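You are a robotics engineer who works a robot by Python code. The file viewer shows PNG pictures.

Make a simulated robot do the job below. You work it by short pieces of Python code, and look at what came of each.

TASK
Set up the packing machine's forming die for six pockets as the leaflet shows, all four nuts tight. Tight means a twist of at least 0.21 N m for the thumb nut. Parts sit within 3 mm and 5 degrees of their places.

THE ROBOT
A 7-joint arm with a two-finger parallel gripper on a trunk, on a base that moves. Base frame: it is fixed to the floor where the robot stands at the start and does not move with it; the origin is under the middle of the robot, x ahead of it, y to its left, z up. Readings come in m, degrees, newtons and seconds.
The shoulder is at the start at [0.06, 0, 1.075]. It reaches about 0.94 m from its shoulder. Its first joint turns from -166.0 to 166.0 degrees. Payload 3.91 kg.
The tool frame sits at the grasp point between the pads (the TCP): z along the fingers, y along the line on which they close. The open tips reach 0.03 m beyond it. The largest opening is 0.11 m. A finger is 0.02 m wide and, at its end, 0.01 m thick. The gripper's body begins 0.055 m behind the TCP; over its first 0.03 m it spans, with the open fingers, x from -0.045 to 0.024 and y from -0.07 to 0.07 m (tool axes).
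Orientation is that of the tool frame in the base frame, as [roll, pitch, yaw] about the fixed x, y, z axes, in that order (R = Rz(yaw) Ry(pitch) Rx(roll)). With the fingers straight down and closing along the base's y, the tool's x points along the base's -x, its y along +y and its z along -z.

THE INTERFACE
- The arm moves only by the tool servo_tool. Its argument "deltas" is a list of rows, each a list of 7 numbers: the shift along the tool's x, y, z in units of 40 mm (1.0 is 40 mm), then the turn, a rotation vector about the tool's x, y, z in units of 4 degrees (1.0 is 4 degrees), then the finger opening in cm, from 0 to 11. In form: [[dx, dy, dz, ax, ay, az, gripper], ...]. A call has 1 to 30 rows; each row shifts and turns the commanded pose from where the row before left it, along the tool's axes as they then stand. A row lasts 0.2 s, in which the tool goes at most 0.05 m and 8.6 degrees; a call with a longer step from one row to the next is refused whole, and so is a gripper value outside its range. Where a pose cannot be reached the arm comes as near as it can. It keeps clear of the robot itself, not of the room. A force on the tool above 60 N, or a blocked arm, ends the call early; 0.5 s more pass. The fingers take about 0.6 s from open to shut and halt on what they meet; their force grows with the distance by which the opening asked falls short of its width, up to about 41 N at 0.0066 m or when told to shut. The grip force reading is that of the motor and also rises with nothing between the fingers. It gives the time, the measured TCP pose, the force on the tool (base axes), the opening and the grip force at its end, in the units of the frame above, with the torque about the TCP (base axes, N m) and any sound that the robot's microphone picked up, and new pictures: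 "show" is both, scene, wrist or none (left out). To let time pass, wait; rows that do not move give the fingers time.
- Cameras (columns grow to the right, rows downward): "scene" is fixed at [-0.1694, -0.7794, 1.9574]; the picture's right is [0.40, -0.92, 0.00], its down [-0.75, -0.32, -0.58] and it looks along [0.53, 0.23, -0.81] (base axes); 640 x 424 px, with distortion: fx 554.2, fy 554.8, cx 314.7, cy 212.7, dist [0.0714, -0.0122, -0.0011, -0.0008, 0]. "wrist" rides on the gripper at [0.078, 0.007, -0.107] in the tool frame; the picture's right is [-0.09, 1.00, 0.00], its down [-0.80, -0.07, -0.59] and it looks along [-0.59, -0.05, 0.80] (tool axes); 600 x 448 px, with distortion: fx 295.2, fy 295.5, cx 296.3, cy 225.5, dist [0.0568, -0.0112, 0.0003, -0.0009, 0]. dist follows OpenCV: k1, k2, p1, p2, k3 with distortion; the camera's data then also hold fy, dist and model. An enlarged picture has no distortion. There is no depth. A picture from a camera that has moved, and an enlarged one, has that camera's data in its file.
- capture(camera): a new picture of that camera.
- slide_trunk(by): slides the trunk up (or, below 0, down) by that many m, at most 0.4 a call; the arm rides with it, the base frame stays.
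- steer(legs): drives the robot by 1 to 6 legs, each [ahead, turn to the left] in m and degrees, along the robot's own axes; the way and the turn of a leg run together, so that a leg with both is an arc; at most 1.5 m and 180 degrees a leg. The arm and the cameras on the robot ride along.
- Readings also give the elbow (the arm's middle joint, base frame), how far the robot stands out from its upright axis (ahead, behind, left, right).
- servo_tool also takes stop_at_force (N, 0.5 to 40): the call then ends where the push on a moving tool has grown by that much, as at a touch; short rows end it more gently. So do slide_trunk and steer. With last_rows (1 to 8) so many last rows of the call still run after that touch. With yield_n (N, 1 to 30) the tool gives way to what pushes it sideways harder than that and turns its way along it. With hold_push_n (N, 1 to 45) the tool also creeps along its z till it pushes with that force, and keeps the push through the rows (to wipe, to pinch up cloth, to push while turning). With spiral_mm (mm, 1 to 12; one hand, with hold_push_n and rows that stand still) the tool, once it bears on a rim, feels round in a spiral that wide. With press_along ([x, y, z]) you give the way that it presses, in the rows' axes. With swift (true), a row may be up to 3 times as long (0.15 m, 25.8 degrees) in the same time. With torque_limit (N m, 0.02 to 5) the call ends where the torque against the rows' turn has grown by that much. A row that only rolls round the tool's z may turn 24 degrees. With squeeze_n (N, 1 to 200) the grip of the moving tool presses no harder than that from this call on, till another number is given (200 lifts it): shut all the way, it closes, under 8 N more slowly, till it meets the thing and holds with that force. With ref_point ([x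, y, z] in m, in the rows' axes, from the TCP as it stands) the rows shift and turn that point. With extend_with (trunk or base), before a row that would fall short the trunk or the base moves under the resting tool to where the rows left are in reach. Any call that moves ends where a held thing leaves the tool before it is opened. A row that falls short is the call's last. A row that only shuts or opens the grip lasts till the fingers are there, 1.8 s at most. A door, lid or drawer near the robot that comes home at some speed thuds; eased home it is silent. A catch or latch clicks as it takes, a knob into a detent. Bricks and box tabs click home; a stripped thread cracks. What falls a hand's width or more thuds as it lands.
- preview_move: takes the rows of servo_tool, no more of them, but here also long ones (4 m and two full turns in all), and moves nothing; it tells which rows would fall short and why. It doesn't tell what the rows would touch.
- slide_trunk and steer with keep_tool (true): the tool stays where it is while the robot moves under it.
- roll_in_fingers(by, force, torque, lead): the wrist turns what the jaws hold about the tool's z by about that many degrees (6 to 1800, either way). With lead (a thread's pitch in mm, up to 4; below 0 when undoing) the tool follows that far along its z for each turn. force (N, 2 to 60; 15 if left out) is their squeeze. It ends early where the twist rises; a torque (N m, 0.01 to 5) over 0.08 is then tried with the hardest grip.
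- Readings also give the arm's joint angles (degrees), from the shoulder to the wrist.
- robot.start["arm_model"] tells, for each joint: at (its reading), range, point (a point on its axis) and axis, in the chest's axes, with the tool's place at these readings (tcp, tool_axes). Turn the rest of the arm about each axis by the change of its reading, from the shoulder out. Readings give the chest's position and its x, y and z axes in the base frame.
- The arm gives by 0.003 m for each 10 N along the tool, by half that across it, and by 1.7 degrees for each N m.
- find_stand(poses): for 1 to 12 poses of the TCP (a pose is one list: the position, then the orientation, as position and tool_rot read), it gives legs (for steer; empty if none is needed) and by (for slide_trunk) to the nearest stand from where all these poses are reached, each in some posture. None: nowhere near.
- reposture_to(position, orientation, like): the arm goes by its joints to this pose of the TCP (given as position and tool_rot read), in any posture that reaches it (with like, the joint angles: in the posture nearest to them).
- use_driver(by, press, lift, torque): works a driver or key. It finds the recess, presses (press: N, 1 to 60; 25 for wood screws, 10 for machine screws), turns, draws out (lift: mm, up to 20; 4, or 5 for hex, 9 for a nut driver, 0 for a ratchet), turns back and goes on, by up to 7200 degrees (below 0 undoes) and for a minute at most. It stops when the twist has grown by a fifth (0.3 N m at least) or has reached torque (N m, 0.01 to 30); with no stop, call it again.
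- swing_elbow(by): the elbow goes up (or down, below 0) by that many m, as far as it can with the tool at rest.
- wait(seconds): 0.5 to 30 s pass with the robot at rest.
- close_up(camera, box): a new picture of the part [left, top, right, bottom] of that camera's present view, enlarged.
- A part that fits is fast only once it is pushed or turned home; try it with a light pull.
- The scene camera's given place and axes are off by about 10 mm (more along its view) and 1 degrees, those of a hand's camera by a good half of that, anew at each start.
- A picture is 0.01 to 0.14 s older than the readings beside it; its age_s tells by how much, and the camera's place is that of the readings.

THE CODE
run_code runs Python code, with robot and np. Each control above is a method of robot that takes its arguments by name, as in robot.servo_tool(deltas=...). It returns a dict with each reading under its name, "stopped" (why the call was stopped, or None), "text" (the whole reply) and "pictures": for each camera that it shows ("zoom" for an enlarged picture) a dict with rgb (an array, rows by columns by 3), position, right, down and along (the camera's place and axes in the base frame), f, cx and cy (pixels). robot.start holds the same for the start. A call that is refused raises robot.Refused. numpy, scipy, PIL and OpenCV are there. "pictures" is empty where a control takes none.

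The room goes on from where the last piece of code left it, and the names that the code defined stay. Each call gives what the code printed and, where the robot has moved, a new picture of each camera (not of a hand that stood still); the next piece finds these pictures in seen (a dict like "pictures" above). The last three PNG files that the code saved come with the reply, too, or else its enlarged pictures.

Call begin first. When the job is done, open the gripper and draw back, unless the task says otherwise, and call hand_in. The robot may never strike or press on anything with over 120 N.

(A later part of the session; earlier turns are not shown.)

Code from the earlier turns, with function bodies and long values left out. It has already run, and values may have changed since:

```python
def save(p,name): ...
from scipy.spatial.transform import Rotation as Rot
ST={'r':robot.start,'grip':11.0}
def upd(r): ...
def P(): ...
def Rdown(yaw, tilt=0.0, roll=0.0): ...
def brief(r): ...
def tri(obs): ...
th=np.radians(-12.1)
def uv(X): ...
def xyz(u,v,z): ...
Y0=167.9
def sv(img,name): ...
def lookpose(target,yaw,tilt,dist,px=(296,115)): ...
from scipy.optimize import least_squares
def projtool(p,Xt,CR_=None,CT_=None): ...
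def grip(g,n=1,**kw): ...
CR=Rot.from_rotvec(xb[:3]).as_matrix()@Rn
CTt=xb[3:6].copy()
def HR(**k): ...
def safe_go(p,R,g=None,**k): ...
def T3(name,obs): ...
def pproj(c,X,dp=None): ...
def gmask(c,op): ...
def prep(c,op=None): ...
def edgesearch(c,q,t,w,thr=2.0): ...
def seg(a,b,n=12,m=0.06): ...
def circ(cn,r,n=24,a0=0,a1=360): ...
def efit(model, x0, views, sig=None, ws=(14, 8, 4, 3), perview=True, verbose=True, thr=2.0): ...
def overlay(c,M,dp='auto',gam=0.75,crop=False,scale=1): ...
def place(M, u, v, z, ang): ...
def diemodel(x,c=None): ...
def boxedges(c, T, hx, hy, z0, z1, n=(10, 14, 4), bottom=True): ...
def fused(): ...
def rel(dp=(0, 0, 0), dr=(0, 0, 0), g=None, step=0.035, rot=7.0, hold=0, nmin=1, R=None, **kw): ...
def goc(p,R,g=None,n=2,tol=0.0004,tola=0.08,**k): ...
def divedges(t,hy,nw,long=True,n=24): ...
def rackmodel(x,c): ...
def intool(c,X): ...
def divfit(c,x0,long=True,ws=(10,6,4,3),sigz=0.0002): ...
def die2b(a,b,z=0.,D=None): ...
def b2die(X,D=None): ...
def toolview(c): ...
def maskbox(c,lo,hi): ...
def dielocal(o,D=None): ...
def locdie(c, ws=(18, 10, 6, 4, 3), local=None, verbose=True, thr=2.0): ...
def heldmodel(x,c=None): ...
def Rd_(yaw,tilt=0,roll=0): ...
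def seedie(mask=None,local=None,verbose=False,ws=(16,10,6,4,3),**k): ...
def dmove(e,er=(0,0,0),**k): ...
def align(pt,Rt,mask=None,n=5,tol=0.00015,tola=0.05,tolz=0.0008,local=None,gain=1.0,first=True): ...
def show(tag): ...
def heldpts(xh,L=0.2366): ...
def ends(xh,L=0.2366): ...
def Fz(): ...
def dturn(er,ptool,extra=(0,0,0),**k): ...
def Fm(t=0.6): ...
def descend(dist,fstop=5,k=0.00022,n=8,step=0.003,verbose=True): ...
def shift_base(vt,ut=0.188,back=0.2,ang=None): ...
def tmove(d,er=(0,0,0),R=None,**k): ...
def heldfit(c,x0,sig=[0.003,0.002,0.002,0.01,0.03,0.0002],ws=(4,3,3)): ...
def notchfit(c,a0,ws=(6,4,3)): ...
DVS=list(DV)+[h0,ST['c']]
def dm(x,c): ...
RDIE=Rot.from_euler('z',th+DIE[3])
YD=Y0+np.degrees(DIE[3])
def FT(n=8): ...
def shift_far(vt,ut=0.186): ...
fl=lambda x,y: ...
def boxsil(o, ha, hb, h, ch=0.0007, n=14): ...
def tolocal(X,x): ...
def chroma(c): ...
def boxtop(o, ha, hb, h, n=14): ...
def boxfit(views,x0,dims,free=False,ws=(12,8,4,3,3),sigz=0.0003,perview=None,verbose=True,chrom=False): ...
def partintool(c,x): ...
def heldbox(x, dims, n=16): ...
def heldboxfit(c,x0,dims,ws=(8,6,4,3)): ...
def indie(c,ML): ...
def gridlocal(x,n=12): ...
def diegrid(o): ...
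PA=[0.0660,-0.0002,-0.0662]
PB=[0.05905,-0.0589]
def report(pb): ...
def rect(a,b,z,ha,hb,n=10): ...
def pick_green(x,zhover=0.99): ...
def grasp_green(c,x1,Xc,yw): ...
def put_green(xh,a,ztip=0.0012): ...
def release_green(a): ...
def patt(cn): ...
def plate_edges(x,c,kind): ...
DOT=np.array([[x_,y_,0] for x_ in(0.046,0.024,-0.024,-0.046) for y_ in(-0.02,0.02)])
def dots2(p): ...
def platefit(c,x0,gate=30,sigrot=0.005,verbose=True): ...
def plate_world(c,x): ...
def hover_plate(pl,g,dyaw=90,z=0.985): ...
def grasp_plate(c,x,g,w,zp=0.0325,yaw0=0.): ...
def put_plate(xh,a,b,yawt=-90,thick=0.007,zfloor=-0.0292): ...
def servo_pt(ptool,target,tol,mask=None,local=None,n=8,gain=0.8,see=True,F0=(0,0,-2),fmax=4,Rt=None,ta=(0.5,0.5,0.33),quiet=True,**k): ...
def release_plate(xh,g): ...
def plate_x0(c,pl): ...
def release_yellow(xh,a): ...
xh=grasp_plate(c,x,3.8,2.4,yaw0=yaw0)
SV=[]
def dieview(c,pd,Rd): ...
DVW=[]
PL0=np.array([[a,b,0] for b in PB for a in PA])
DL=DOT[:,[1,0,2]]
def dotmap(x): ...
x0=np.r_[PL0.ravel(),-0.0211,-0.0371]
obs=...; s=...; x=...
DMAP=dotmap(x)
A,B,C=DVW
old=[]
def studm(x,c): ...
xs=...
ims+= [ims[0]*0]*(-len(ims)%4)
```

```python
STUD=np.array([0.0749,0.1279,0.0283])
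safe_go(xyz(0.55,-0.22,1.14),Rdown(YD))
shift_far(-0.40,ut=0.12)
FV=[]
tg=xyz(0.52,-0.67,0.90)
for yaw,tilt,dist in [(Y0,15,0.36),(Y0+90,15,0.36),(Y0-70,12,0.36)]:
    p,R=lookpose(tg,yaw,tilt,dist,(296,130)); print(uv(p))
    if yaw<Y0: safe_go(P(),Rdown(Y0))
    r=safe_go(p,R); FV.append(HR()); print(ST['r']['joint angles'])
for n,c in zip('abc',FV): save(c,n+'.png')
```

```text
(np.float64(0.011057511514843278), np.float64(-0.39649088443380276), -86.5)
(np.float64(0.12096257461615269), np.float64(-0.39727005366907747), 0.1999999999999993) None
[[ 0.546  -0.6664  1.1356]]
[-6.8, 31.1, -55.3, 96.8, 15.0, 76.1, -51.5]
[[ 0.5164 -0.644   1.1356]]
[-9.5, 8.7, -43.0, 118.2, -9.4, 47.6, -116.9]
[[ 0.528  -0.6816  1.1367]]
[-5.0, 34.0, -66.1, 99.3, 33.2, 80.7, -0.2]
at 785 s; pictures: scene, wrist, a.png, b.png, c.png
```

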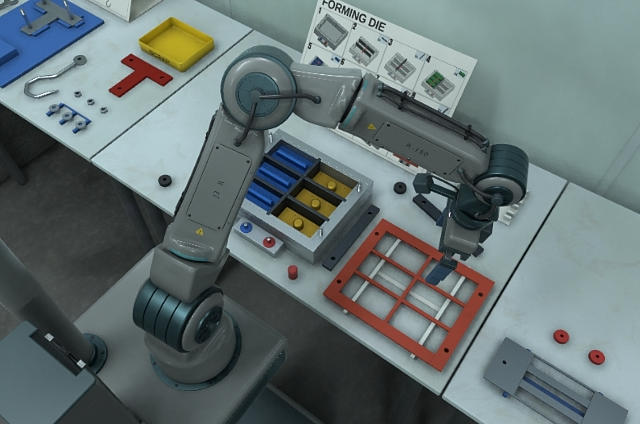

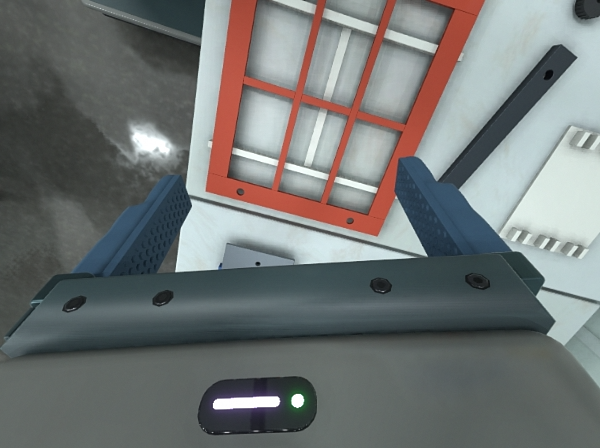

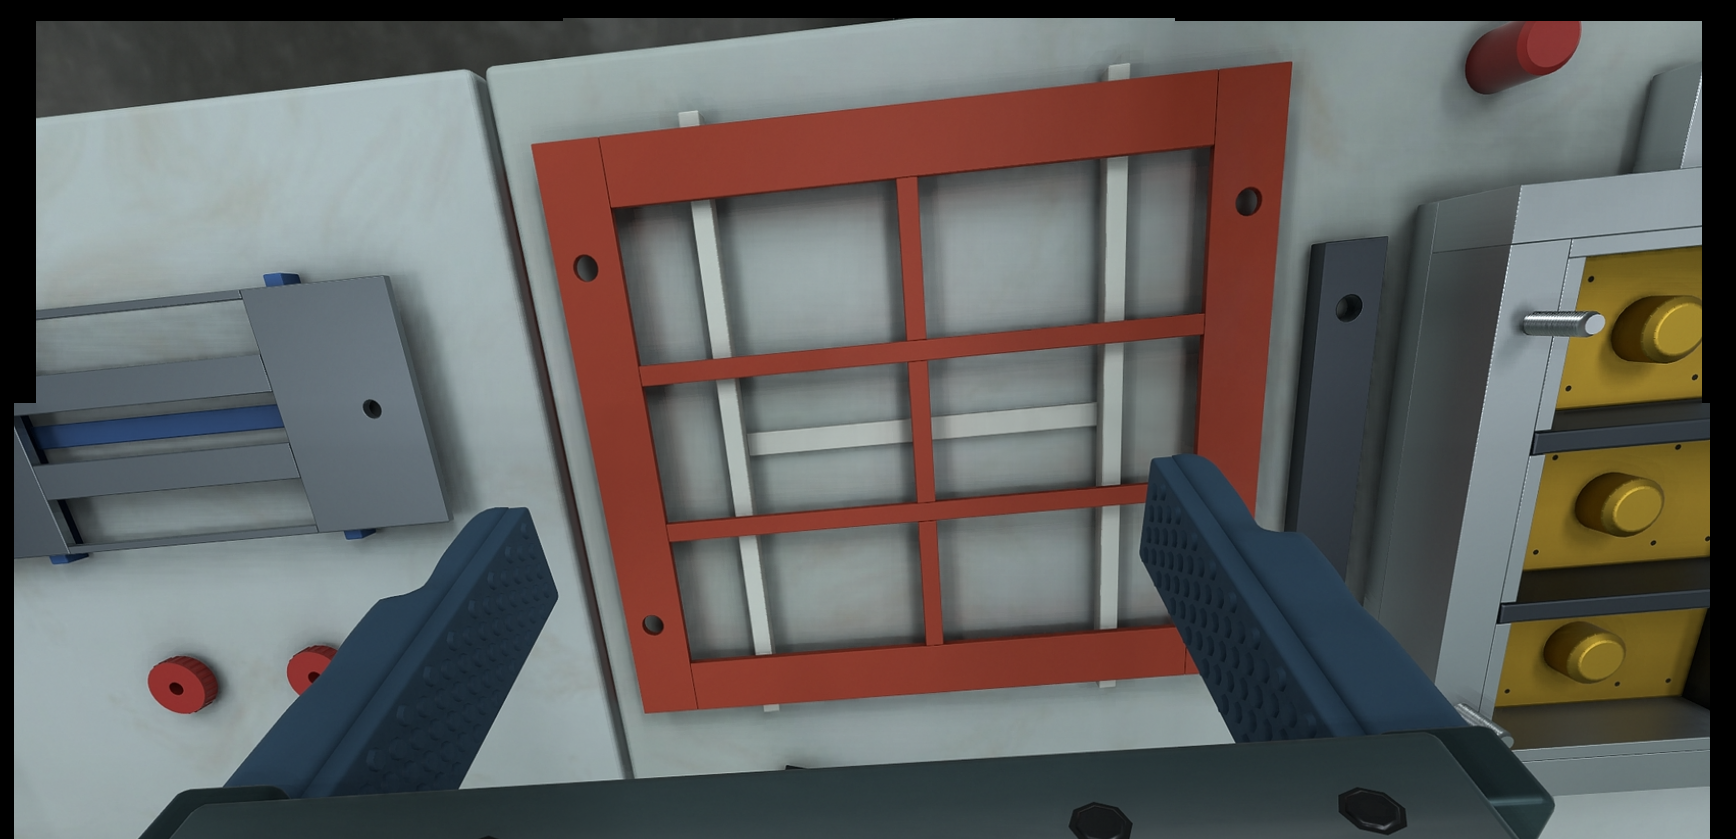

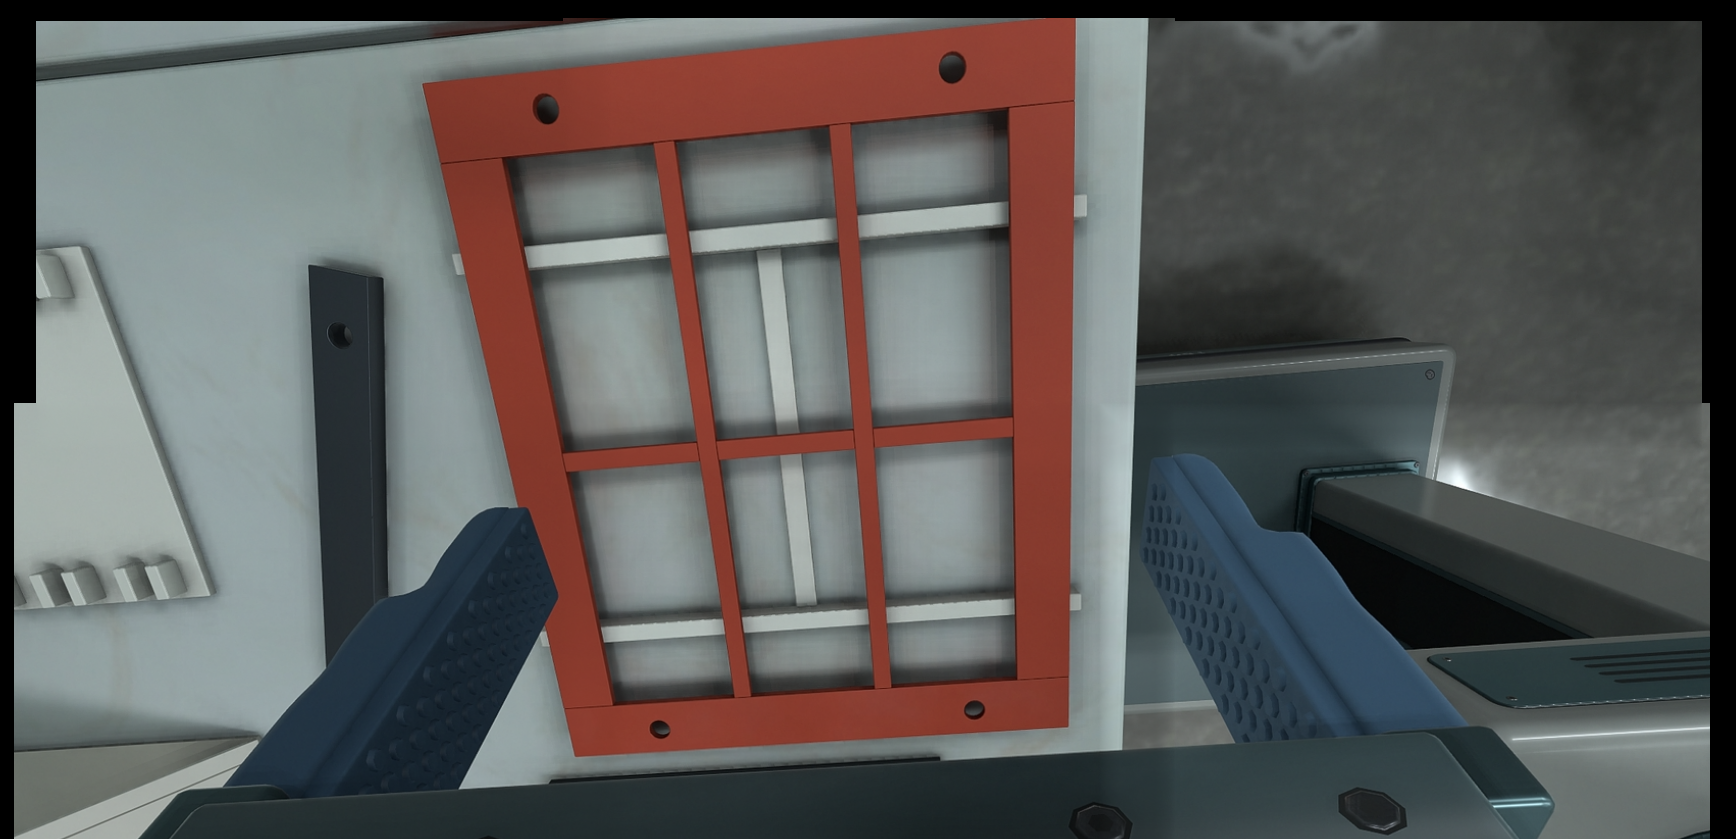

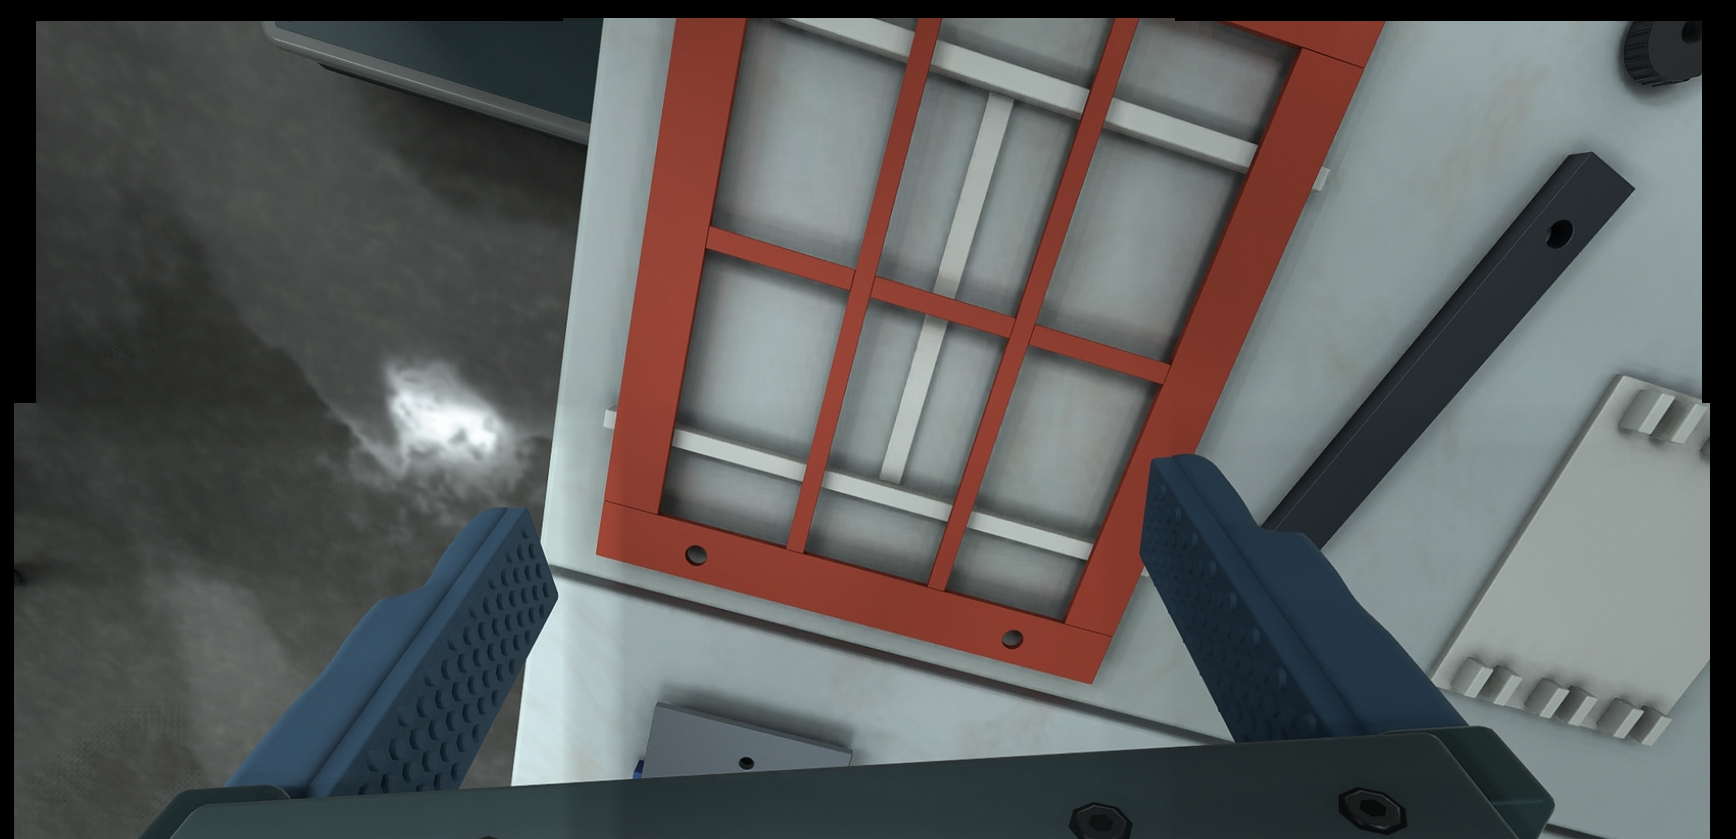

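```python
A,B,C=FV
T3('hole NR',[(A,(586,268)),(B,(952,67)),(C,(696,555))]); T3('hole FR',[(A,(653,624)),(B,(546,109)),(C,(1012,638))]); T3('hole NL',[(A,(1248,201)),(B,(974,709))])
T3('corner FR',[(A,(644,713)),(B,(423,84)),(C,(1092,684))]); T3('rest',[(A,(748,433)),(B,(781,250)),(C,(881,478))]); T3('rest end',[(A,(679,113)),(B,(1086,195)),(C,(604,425))])
def framelocal(d,o,n=10,holes=True):
    Ao,Bo,Ai,Bi,t,sp,ha,hb,hr,h=d; L=[]
    def edge(p0,p1,nrm,k):
        L.append(seg((*p0,0),(*p1,0),k,0.08)); dist=(o[0]-p0[0])*nrm[0]+(o[1]-p0[1])*nrm[1]
        if dist>0.25*o[2]: L.append(seg((*p0,-h),(*p1,-h),k,0.15))
    for s in(-1,1):
        edge((s*Ao,-Bo),(s*Ao,Bo),(s,0),2*n); edge((-Ao,s*Bo),(Ao,s*Bo),(0,s),2*n)
    for a0,a1 in((-Ai,-sp-t),(-sp+t,sp-t),(sp+t,Ai)):
        for b0,b1 in((-Bi,-t),(t,Bi)):
            edge((a0,b0),(a0,b1),(1,0),n); edge((a1,b0),(a1,b1),(-1,0),n); edge((a0,b0),(a1,b0),(0,1),n//2+1); edge((a0,b1),(a1,b1),(0,-1),n//2+1)
    if holes:
        for sa in(-1,1):
            for sb in(-1,1): L.append(circ((sa*ha,sb*hb,0),hr,14))
    return np.vstack(L)
X=uv(np.array([tri([(A,(586,268)),(B,(952,67)),(C,(696,555))])[0],tri([(A,(653,624)),(B,(546,109)),(C,(1012,638))])[0],tri([(A,(1248,201)),(B,(974,709))])[0]]))
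cn=(X[1]+X[2])/2; d=X[2]-X[0]; x0=[cn[0],cn[1],X[:,2].mean(),np.arctan2(-d[0],d[1])]; print(x0)
FD0=[0.1185,0.1396,0.095,0.114,0.004,0.033,0.075,0.128,0.0047,0.005]
os_={id(c):tolocal(c['position'],x0) for c in FV}
fm=lambda x,c:place(framelocal(x[4:],os_[id(c)]),*x[:4])
xf=efit(fm,np.r_[x0,FD0],FV,sig=[0.01]*4+[0.002]*10,ws=(8,6,4,3,2)); print(xf*1000)
sv(overlay(A,fm(xf,A),crop=True,scale=1.5),'a.png')
```

```text
hole NR [ 475.0588 -771.2223  890.9924] [0.6, 0.2, 0.5]
hole FR [ 626.4808 -770.2012  891.1259] [0.8, 0.5, 0.3]
hole NL [ 473.6834 -513.495   893.9645] [0.4, 0.4]
corner FR [ 670.4419 -781.5345  893.0167] [0.9, 0.4, 0.7]
rest [ 545.7969 -716.8927  878.9683] [1.0, 0.5, 1.4]
rest end [ 424.6968 -726.3017  886.1336] [0.6, 0.2, 0.6]
[np.float64(0.5500821172464234), np.float64(-0.6418481106005871), np.float64(0.892027589541225), np.float64(0.005336563266886883)]
fit [(344, 384, 0.09, 0.98), (359, 366, 0.12, 0.97), (285, 384, 0.09, 0.97)]
[ 549.8594 -641.5534  895.1246    5.1048  119.0282  140.1019   95.2335  114.281     4.0456   33.0256   75.0611  128.1887    4.8373    0.0744]
at 785 s; pictures: a.png
```

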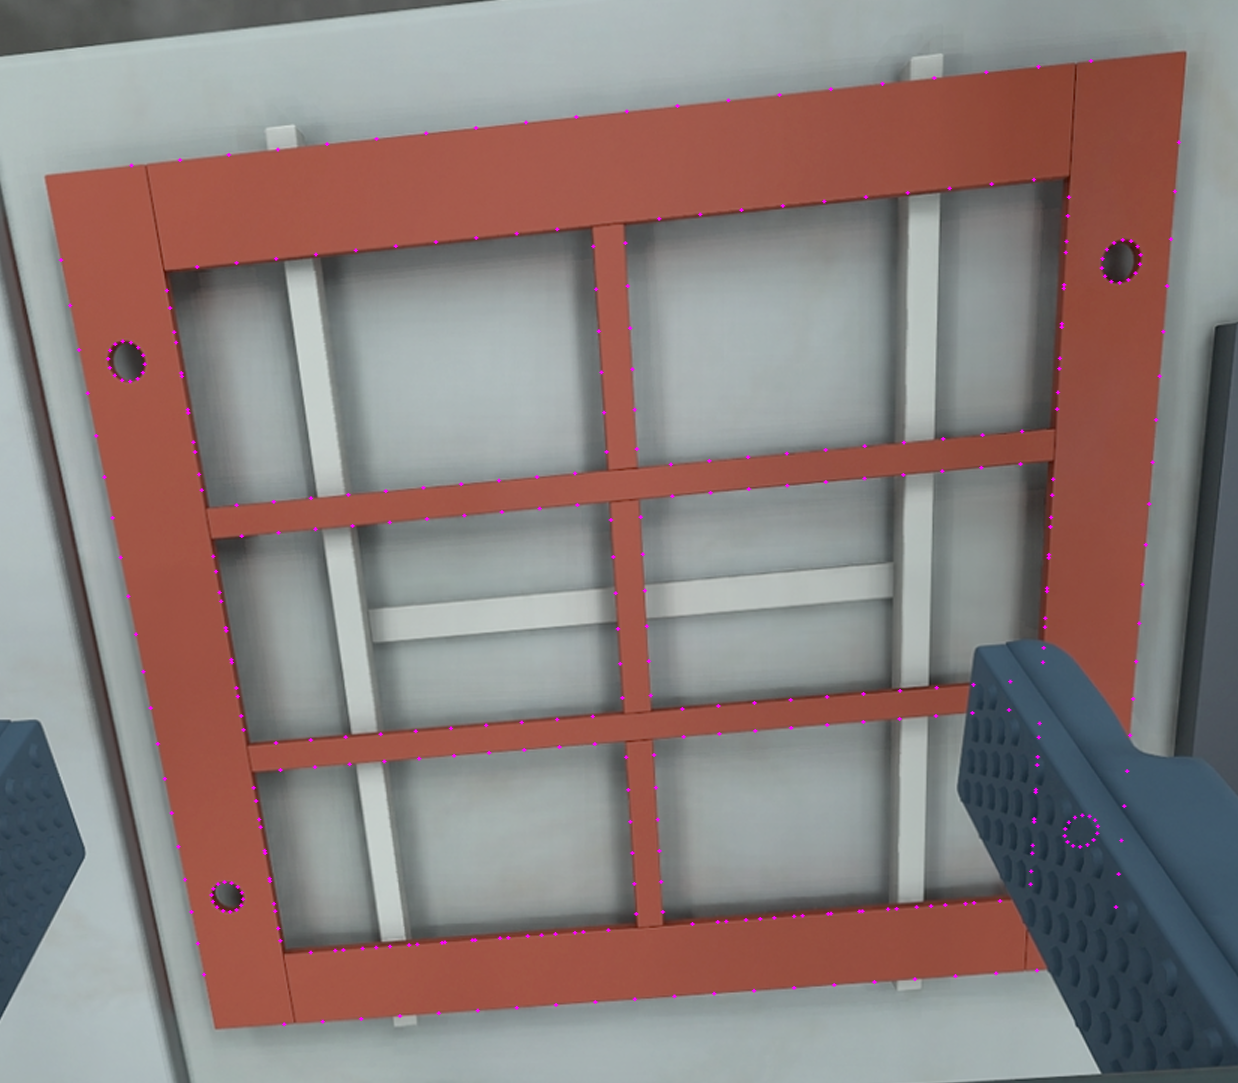

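```python
FD=np.r_[xf[4:13]*0.9985,0.004]; FP=xf[:4].copy()
def loc2b(x,a,b,z=0): return xyz(*x[:3])+Rot.from_euler('z',th+x[3]).apply([a,b,z])
Yf=Y0+90+np.degrees(FP[3])
safe_go(xyz(0.53,-0.66,1.08),Rdown(Y0+10),g=9)
safe_go(loc2b(FP,0,-0.017,0.075),Rdown(Yf),g=9); print(ST['r']['joint angles'])
c=HR(); c['op']=0.09
def framefit(c,x0,ws=(10,6,4,3,2),freeh=False):
    t=toolview(c); prep(c); t=toolview(c)
    F0=Rot.from_matrix([[0,-1,0],[-1,0,0],[0,0,-1]])   # frame-local -> tool, for the camera on the -b side
    o=(Rot.from_euler('zyx',x0[3:6])*F0).inv().apply(CTt-x0[:3])
    def m(x,c):
        ML=framelocal(np.r_[FD[:9],x[6]],o); R=Rot.from_euler('zyx',x[3:6])*F0; return np.c_[R.apply(ML[:,:3])+x[:3],R.apply(ML[:,3:])]
    x=efit(m,np.r_[x0[:6],FD[9]],[t],sig=[0.003,0.003,0.003,0.02,0.01,0.01,0.001 if freeh else 0.00002],ws=ws,perview=False,thr=1.2)
    print(' frame',np.round(x[:3]*1000,2),np.round(np.degrees(x[3:6]),2),x[6]*1000); return x,t,m(x,t)
x0=np.r_[intool(c,xyz(*FP[:3])),0,0,0]
x,t,M=framefit(c,x0,freeh=True); sv(overlay(t,M),'a.png')
```

```text
[17.9, 31.4, -21.8, 114.8, 18.3, 37.5, -141.7]
fit [(156, 404, 0.29, 0.95)]
 frame [-17.07  -2.26  75.42] [0.07 0.23 0.3 ] 4.5914558135220656
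at 791 s; pictures: scene, wrist, a.png
```

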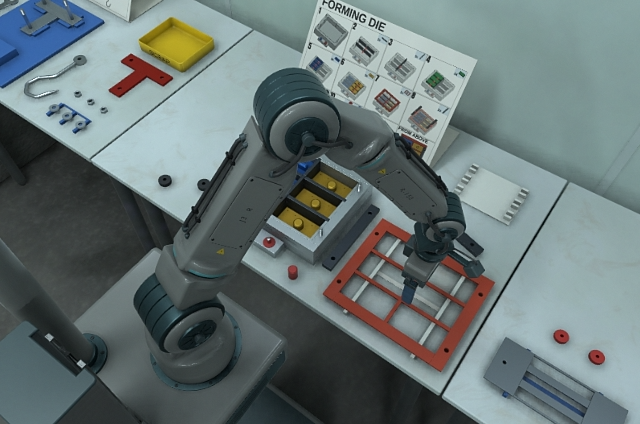

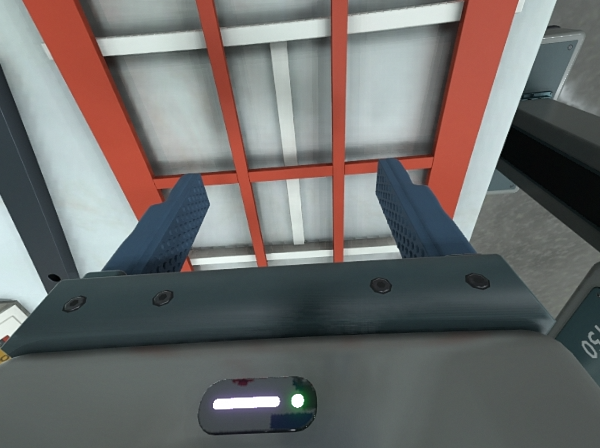

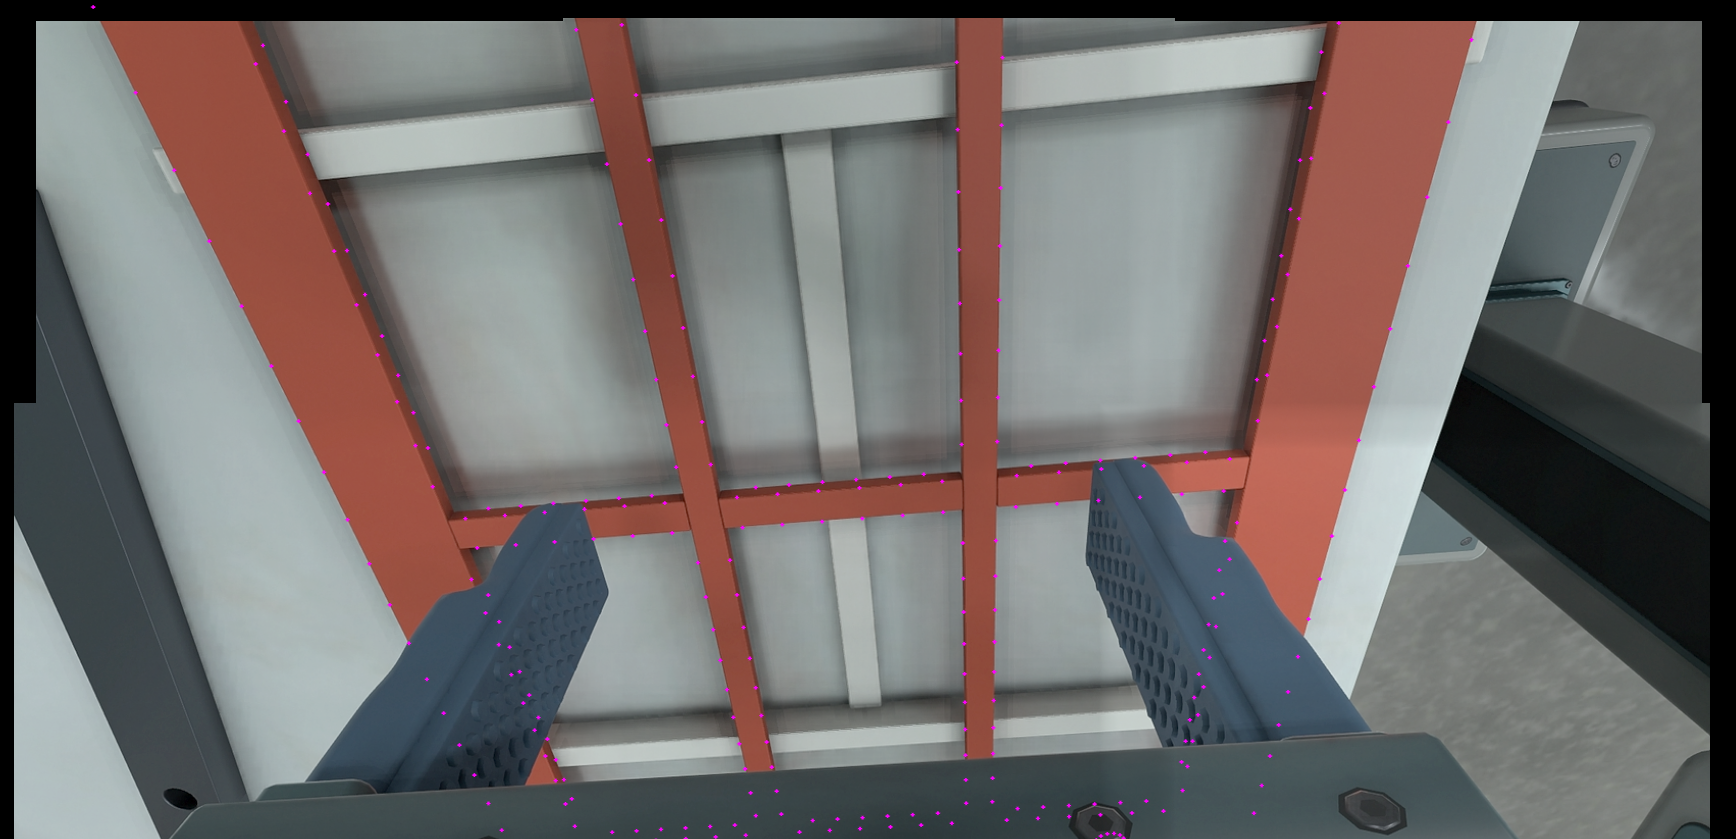

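```python
r=tmove([x[0]+0.0175,x[1],x[2]-0.04],R=c['R'],step=0.012,g=8.4)
c=HR(); c['op']=0.084; x,t,M=framefit(c,[-0.0175,0,0.04,0,0,0],freeh=True,ws=(12,8,4,3,2))
r=tmove([x[0]+0.0170,x[1],x[2]-0.0245],R=c['R'],step=0.003,stop_at_force=4); print(brief(r))
c=HR(); c['op']=0.084; x,t,M=framefit(c,[-0.017,0,0.0245,0,0,0],freeh=True,ws=(12,8,4,3,2)); sv(overlay(t,M),'a.png')
```

```text
fit [(147, 424, 0.28, 0.84)]
 frame [-17.81   1.6   39.62] [0.06 0.22 0.31] 4.610929588420741
p [ 0.4001 -0.7584  0.9203] rot [ 179.6    0.2 -101.9] F [ 0.8  0.  -0.7] T [ 0.   -0.06  0.01] open 0.0840 ff 0.0 stop None
fit [(133, 424, 0.29, 0.82)]
 frame [-17.49  -0.46  24.59] [0.05 0.22 0.33] 4.60480910690635
at 795 s; pictures: scene, wrist, a.png
```

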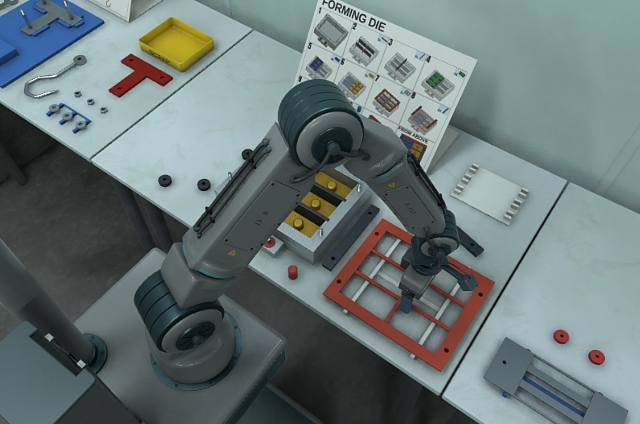

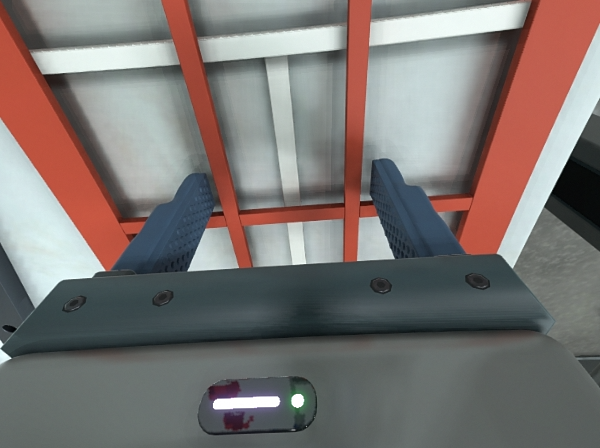

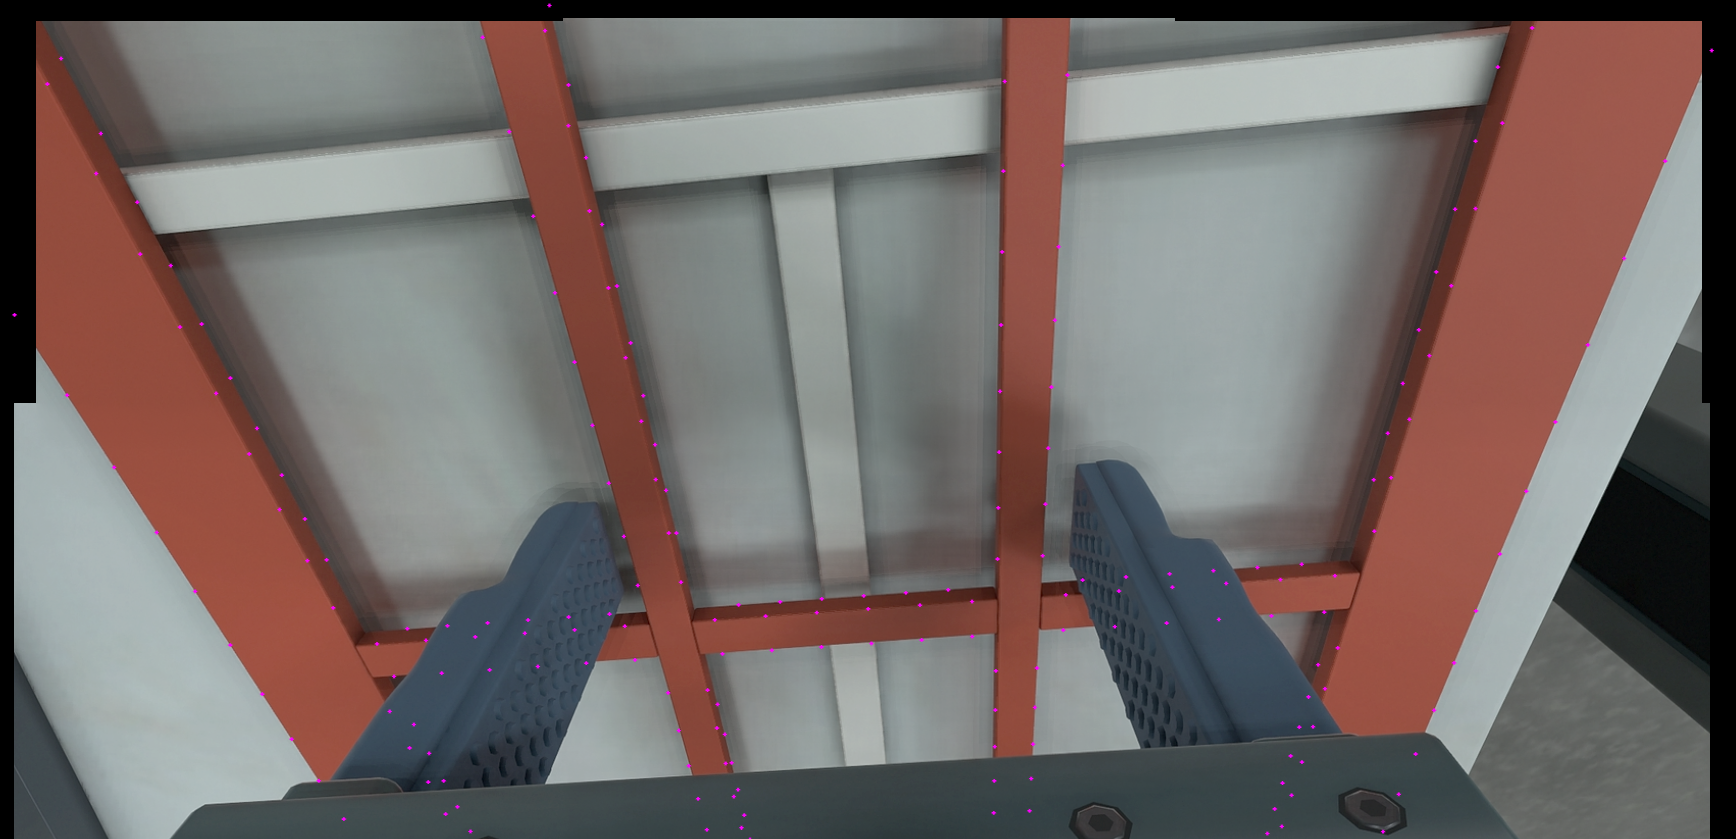

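```python
FD[9]=0.0046
r=tmove([0,-0.0003,0.001],R=c['R'])
r=grip(7.8); r=grip(6,1); r=upd(robot.wait(seconds=0.6)); print(brief(r))
r=rel([0,0,0.015],step=0.003); print(FT(3),brief(ST['r']))
c=HR(); c['op']=ST['r']['opening']; xh,t,M=framefit(c,[-0.0175,0,0.0238,0,0.003,0],ws=(12,8,4,3,2)); sv(overlay(t,M),'a.png')
```

```text
p [ 0.4    -0.7602  0.9183] rot [ 179.7    0.  -101.6] F [0.2 1.5 0.2] T [-0.26  0.41 -0.08] open 0.0735 ff 40.9 stop None
(array([-0.1413, -0.3019, -3.3667]), array([-0.0548, -0.0148,  0.    ])) p [ 0.3999 -0.759   0.9338] rot [ 179.5    0.1 -101.8] F [-1.  -0.3 -3.3] T [-0.07  0.01  0.01] open 0.0734 ff 41.2 stop None
fit [(133, 424, 0.36, 0.82)]
 frame [-17.57  -0.08  23.2 ] [0.02 0.15 0.26] 4.596472413035265
at 800 s; pictures: scene, wrist, a.png
```

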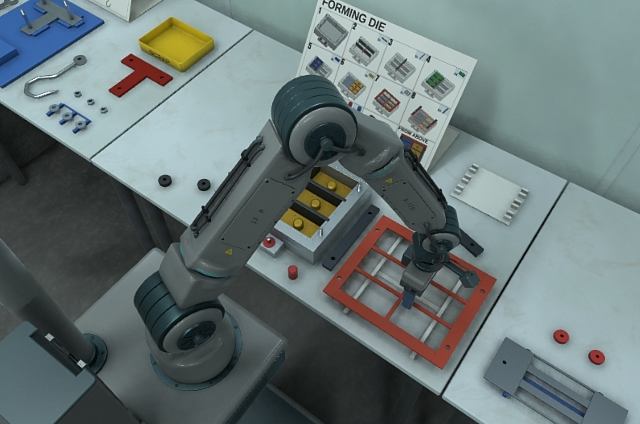

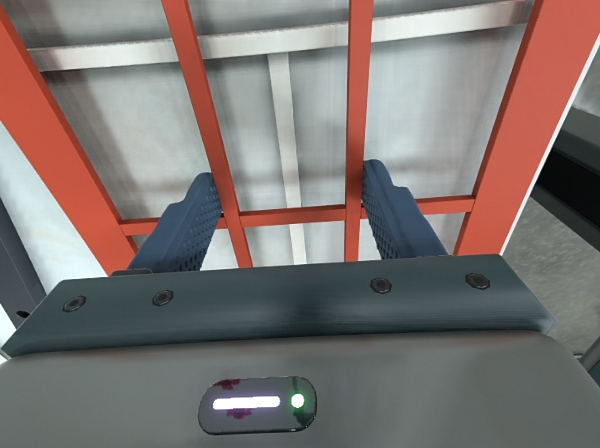

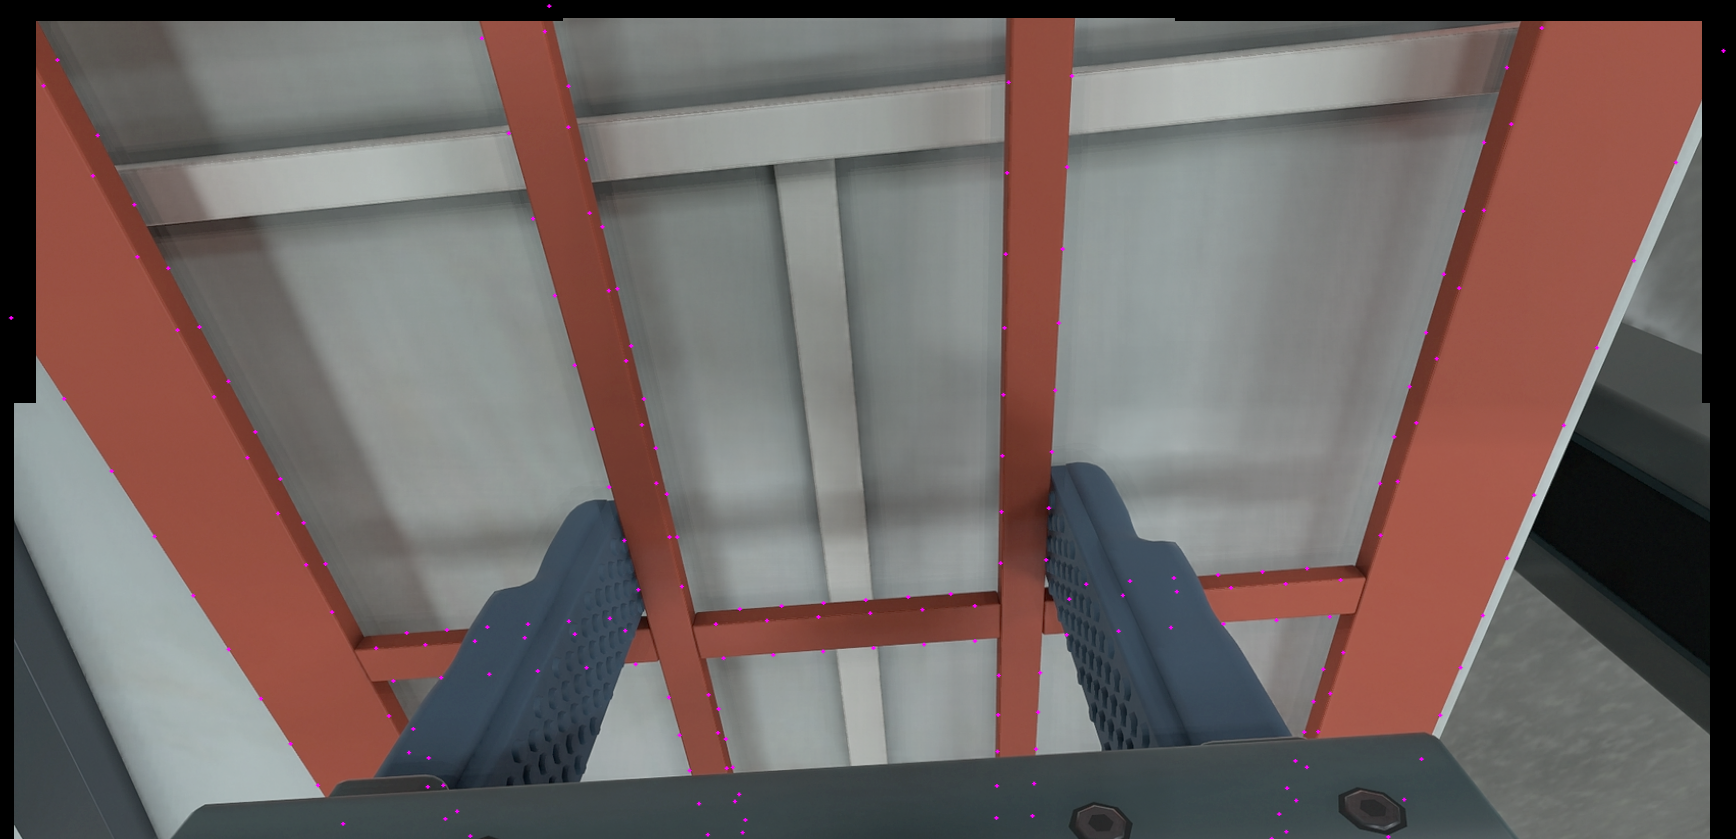

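```python
def locdots(c,gate=22,verbose=False):
    D=dots2(c); p0=b2die(c['P']-ST['off']); R0=RDIE.inv()*c['R']; x=np.zeros(6)
    def pr(x):
        R=Rot.from_rotvec(x[3:])*R0; return projtool(c,R.inv().apply(DMAP-(p0+x[:3])))
    for g in(gate,6,2):
        d=np.linalg.norm(pr(x)[:,None]-D[None],axis=2); j=d.argmin(1); ok=d.min(1)<g
        assert ok.sum()>=5,('few dots',ok.sum())
        s=least_squares(lambda x:np.r_[(pr(x)[ok]-D[j[ok]]).ravel()/(0.15 if g<10 else 0.6),x/[0.002,0.002,0.002,0.001,0.001,0.001]],x,x_scale=0.001,loss='cauchy',f_scale=2); x=s.x
    pd=p0+x[:3]; Rd=Rot.from_rotvec(x[3:])*R0; ST['off']=c['P']-die2b(*pd)
    c['q']=(int(ok.sum()),round(float(np.median(abs(pr(x)[ok]-D[j[ok]]))),2))
    if verbose: print(' dots',c['q'],'off',np.round(uv(ST['off'])[0]*1000,2),np.round(np.degrees(x[3:]),2),'tool',np.round(pd*1000,2),np.round(Rd.as_euler('xyz',degrees=True),2))
    return pd,Rd
_seedie=seedie
def seedie(mask=None,local=None,verbose=False,ws=(16,10,6,4,3),**k):
    if local!='dots': return _seedie(mask,local,verbose,ws,**k)
    c=HR(**k); c['op']=ST['r']['opening']; pd,Rd=locdots(c,verbose=verbose); ST['c']=ST['c0']=c; ST['pd']=pd; ST['Rd']=Rd; ST['v']=dieview(c,pd,Rd); return pd,Rd
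rel([0,0,0.095],step=0.012)
Rh=Rot.from_euler('zyx',xh[3:6]); Rt=Rd_(-90)*Rh.inv()
safe_go(die2b(0,-0.0175,0.092),RDIE*Rt,step=0.015)
safe_go(die2b(0,-0.0175,0.068),RDIE*Rt,step=0.008); print(ST['r']['joint angles'])
ST['off']=np.zeros(3); seedie(None,'dots',verbose=True)
xh,t,M=framefit(ST['c0'],xh,ws=(4,3,2))
def holes_die(xh):
    Rh=Rot.from_euler('zyx',xh[3:6]); H=np.array([[x_,y_,0.005] for x_ in(0.128,-0.128) for y_ in(-0.075,0.075)])
    Q=ST['pd']+ST['Rd'].apply(Rh.apply(H)+xh[:3]); return Q-np.c_[np.sign(Q[:,0])*0.075,np.sign(Q[:,1])*0.128,np.full(4,STUD[2])]
print(holes_die(xh)*1000)
sv(overlay(ST['v'],np.c_[DMAP,DMAP*0]),'a.png')
```

```text
[-25.4, 23.8, -18.2, 119.4, 12.1, 38.5, -90.8]
 dots (7, 0.03) off [-0.75  0.37  0.57] [ 0.02  0.   -0.02] tool [ -0.1  -17.86  66.65] [179.97   0.21 -90.03]
fit [(133, 424, 0.39, 0.86)]
 frame [-17.49  -0.05  23.17] [0.01 0.07 0.28] 4.580696099084993
[[-0.1125 -0.3166 10.2529]
 [-0.111  -0.2228  9.5977]
 [ 0.0448 -0.3175 10.8961]
 [ 0.0462 -0.2237 10.2409]]
at 809 s; pictures: scene, wrist, a.png
```

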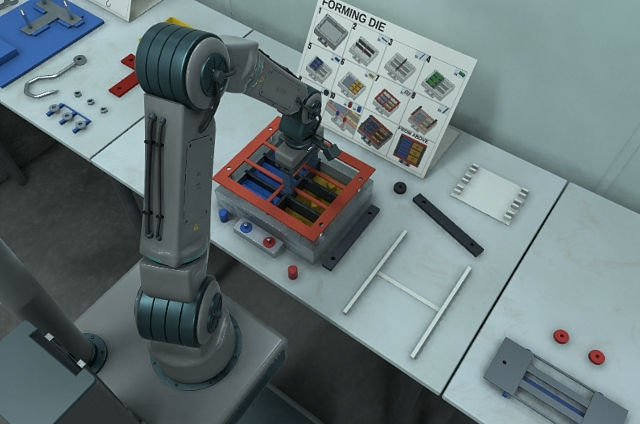

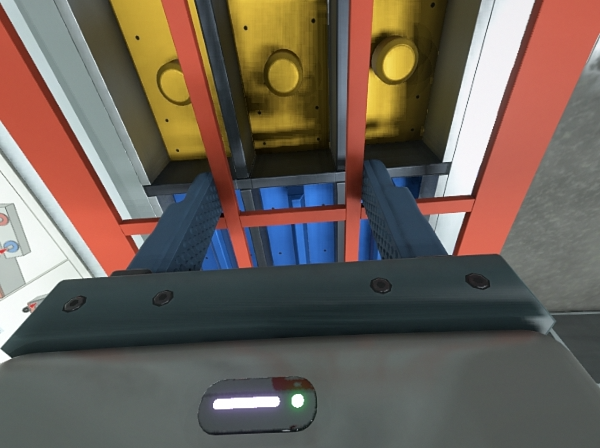

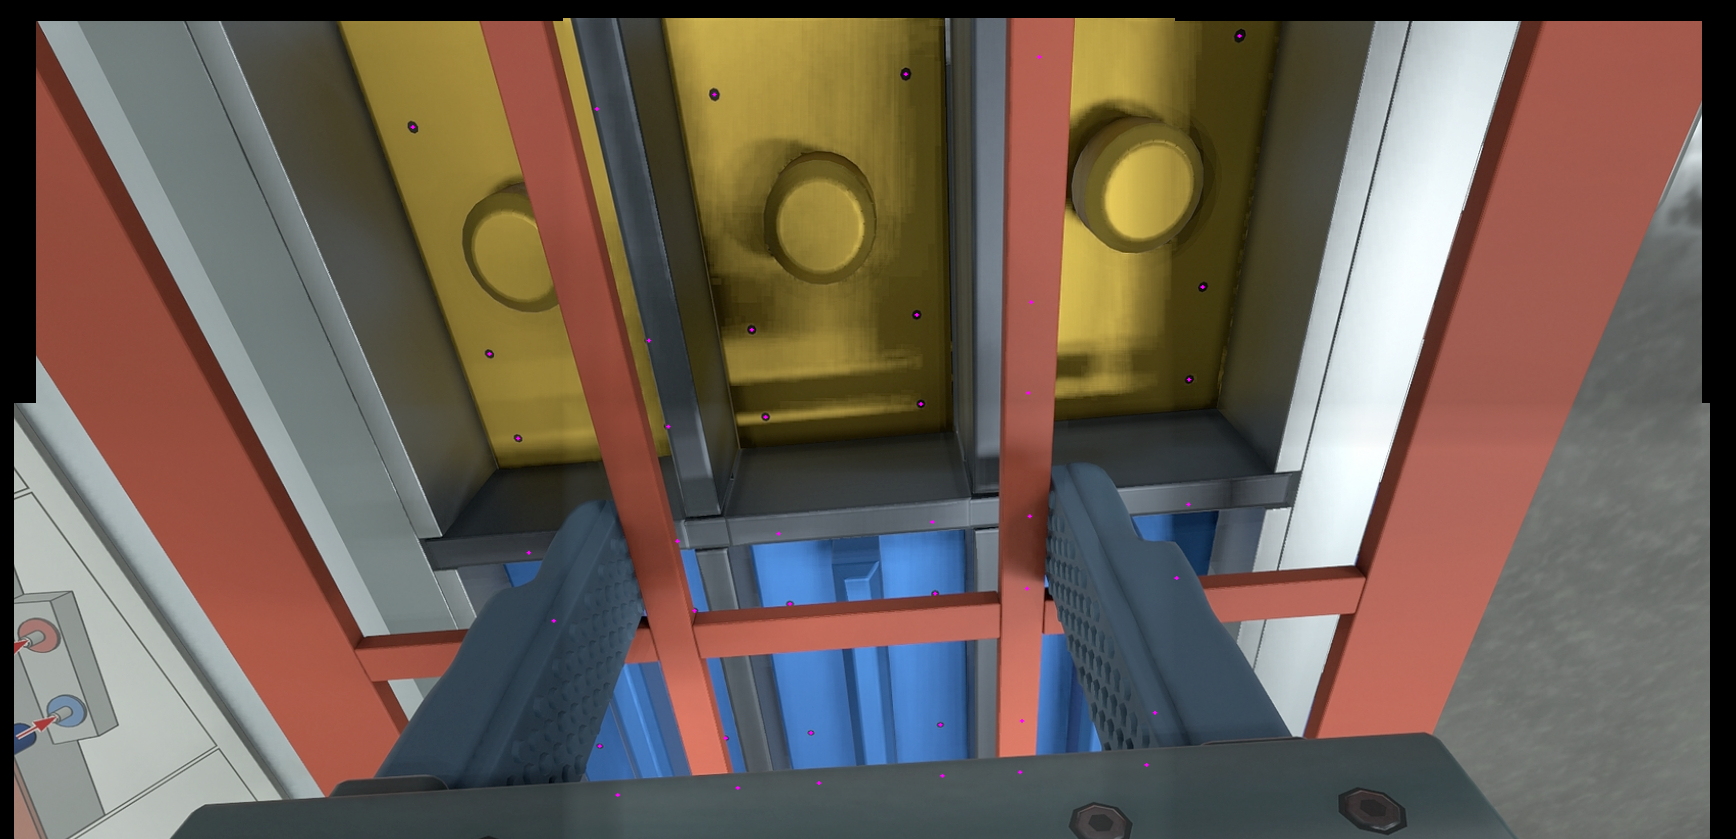

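```python
Rh=Rot.from_euler('zyx',xh[3:6]); pb=xh[:3]+Rh.apply([0,0,0.005])
ok=servo_pt(pb,[0,0,STUD[2]+0.0025],[0.0003,0.0003,0.001],None,'dots',see=False,Rt=Rt,n=10,F0=(0,0,-3.4),ta=(0.5,0.5,0.28)); print(holes_die(xh)*1000)
if abs(holes_die(xh)[:,:2]).max()<0.0007:
    r=dmove([0,0,-0.010],step=0.001,stop_at_force=3); print(brief(r))
    seedie(None,'dots',verbose=True); print(holes_die(xh)*1000,FT(2))
r=robot.close_up(camera='scene',box=[205,110,385,250]); save(r['pictures']['zoom'],'a.png')
```

```text
3 err [ 0.15 -0.23  0.25] rot [-0.06  0.21  0.05] F [0.3, 0.2, -3.8] off [-0.5  0.  -0.1]
[[-0.2412  0.1719  2.2323]
 [-0.2399  0.2801  1.6226]
 [-0.0592  0.1711  2.8689]
 [-0.058   0.2792  2.2592]]
p [ 0.5202 -0.4369  0.9872] rot [-180.     0.1 -101.9] F [-0.4 -0.4 -3.3] T [-0.06  0.04  0.01] open 0.0734 ff 40.8 stop None
 dots (6, 0.04) off [-0.38 -0.18  0.25] [ 0.04 -0.06  0.03] tool [  0.18 -17.57  49.33] [-179.99    0.2   -90.04]
[[ 0.1741 -0.0466 -6.9965]
 [ 0.176   0.067  -7.7461]
 [ 0.365  -0.0473 -6.4214]
 [ 0.3669  0.0662 -7.171 ]] (array([ 0.2754, -0.0957, -3.5   ]), array([-0.0559, -0.0015,  0.02  ]))
at 816 s; pictures: scene, wrist, a.png
```

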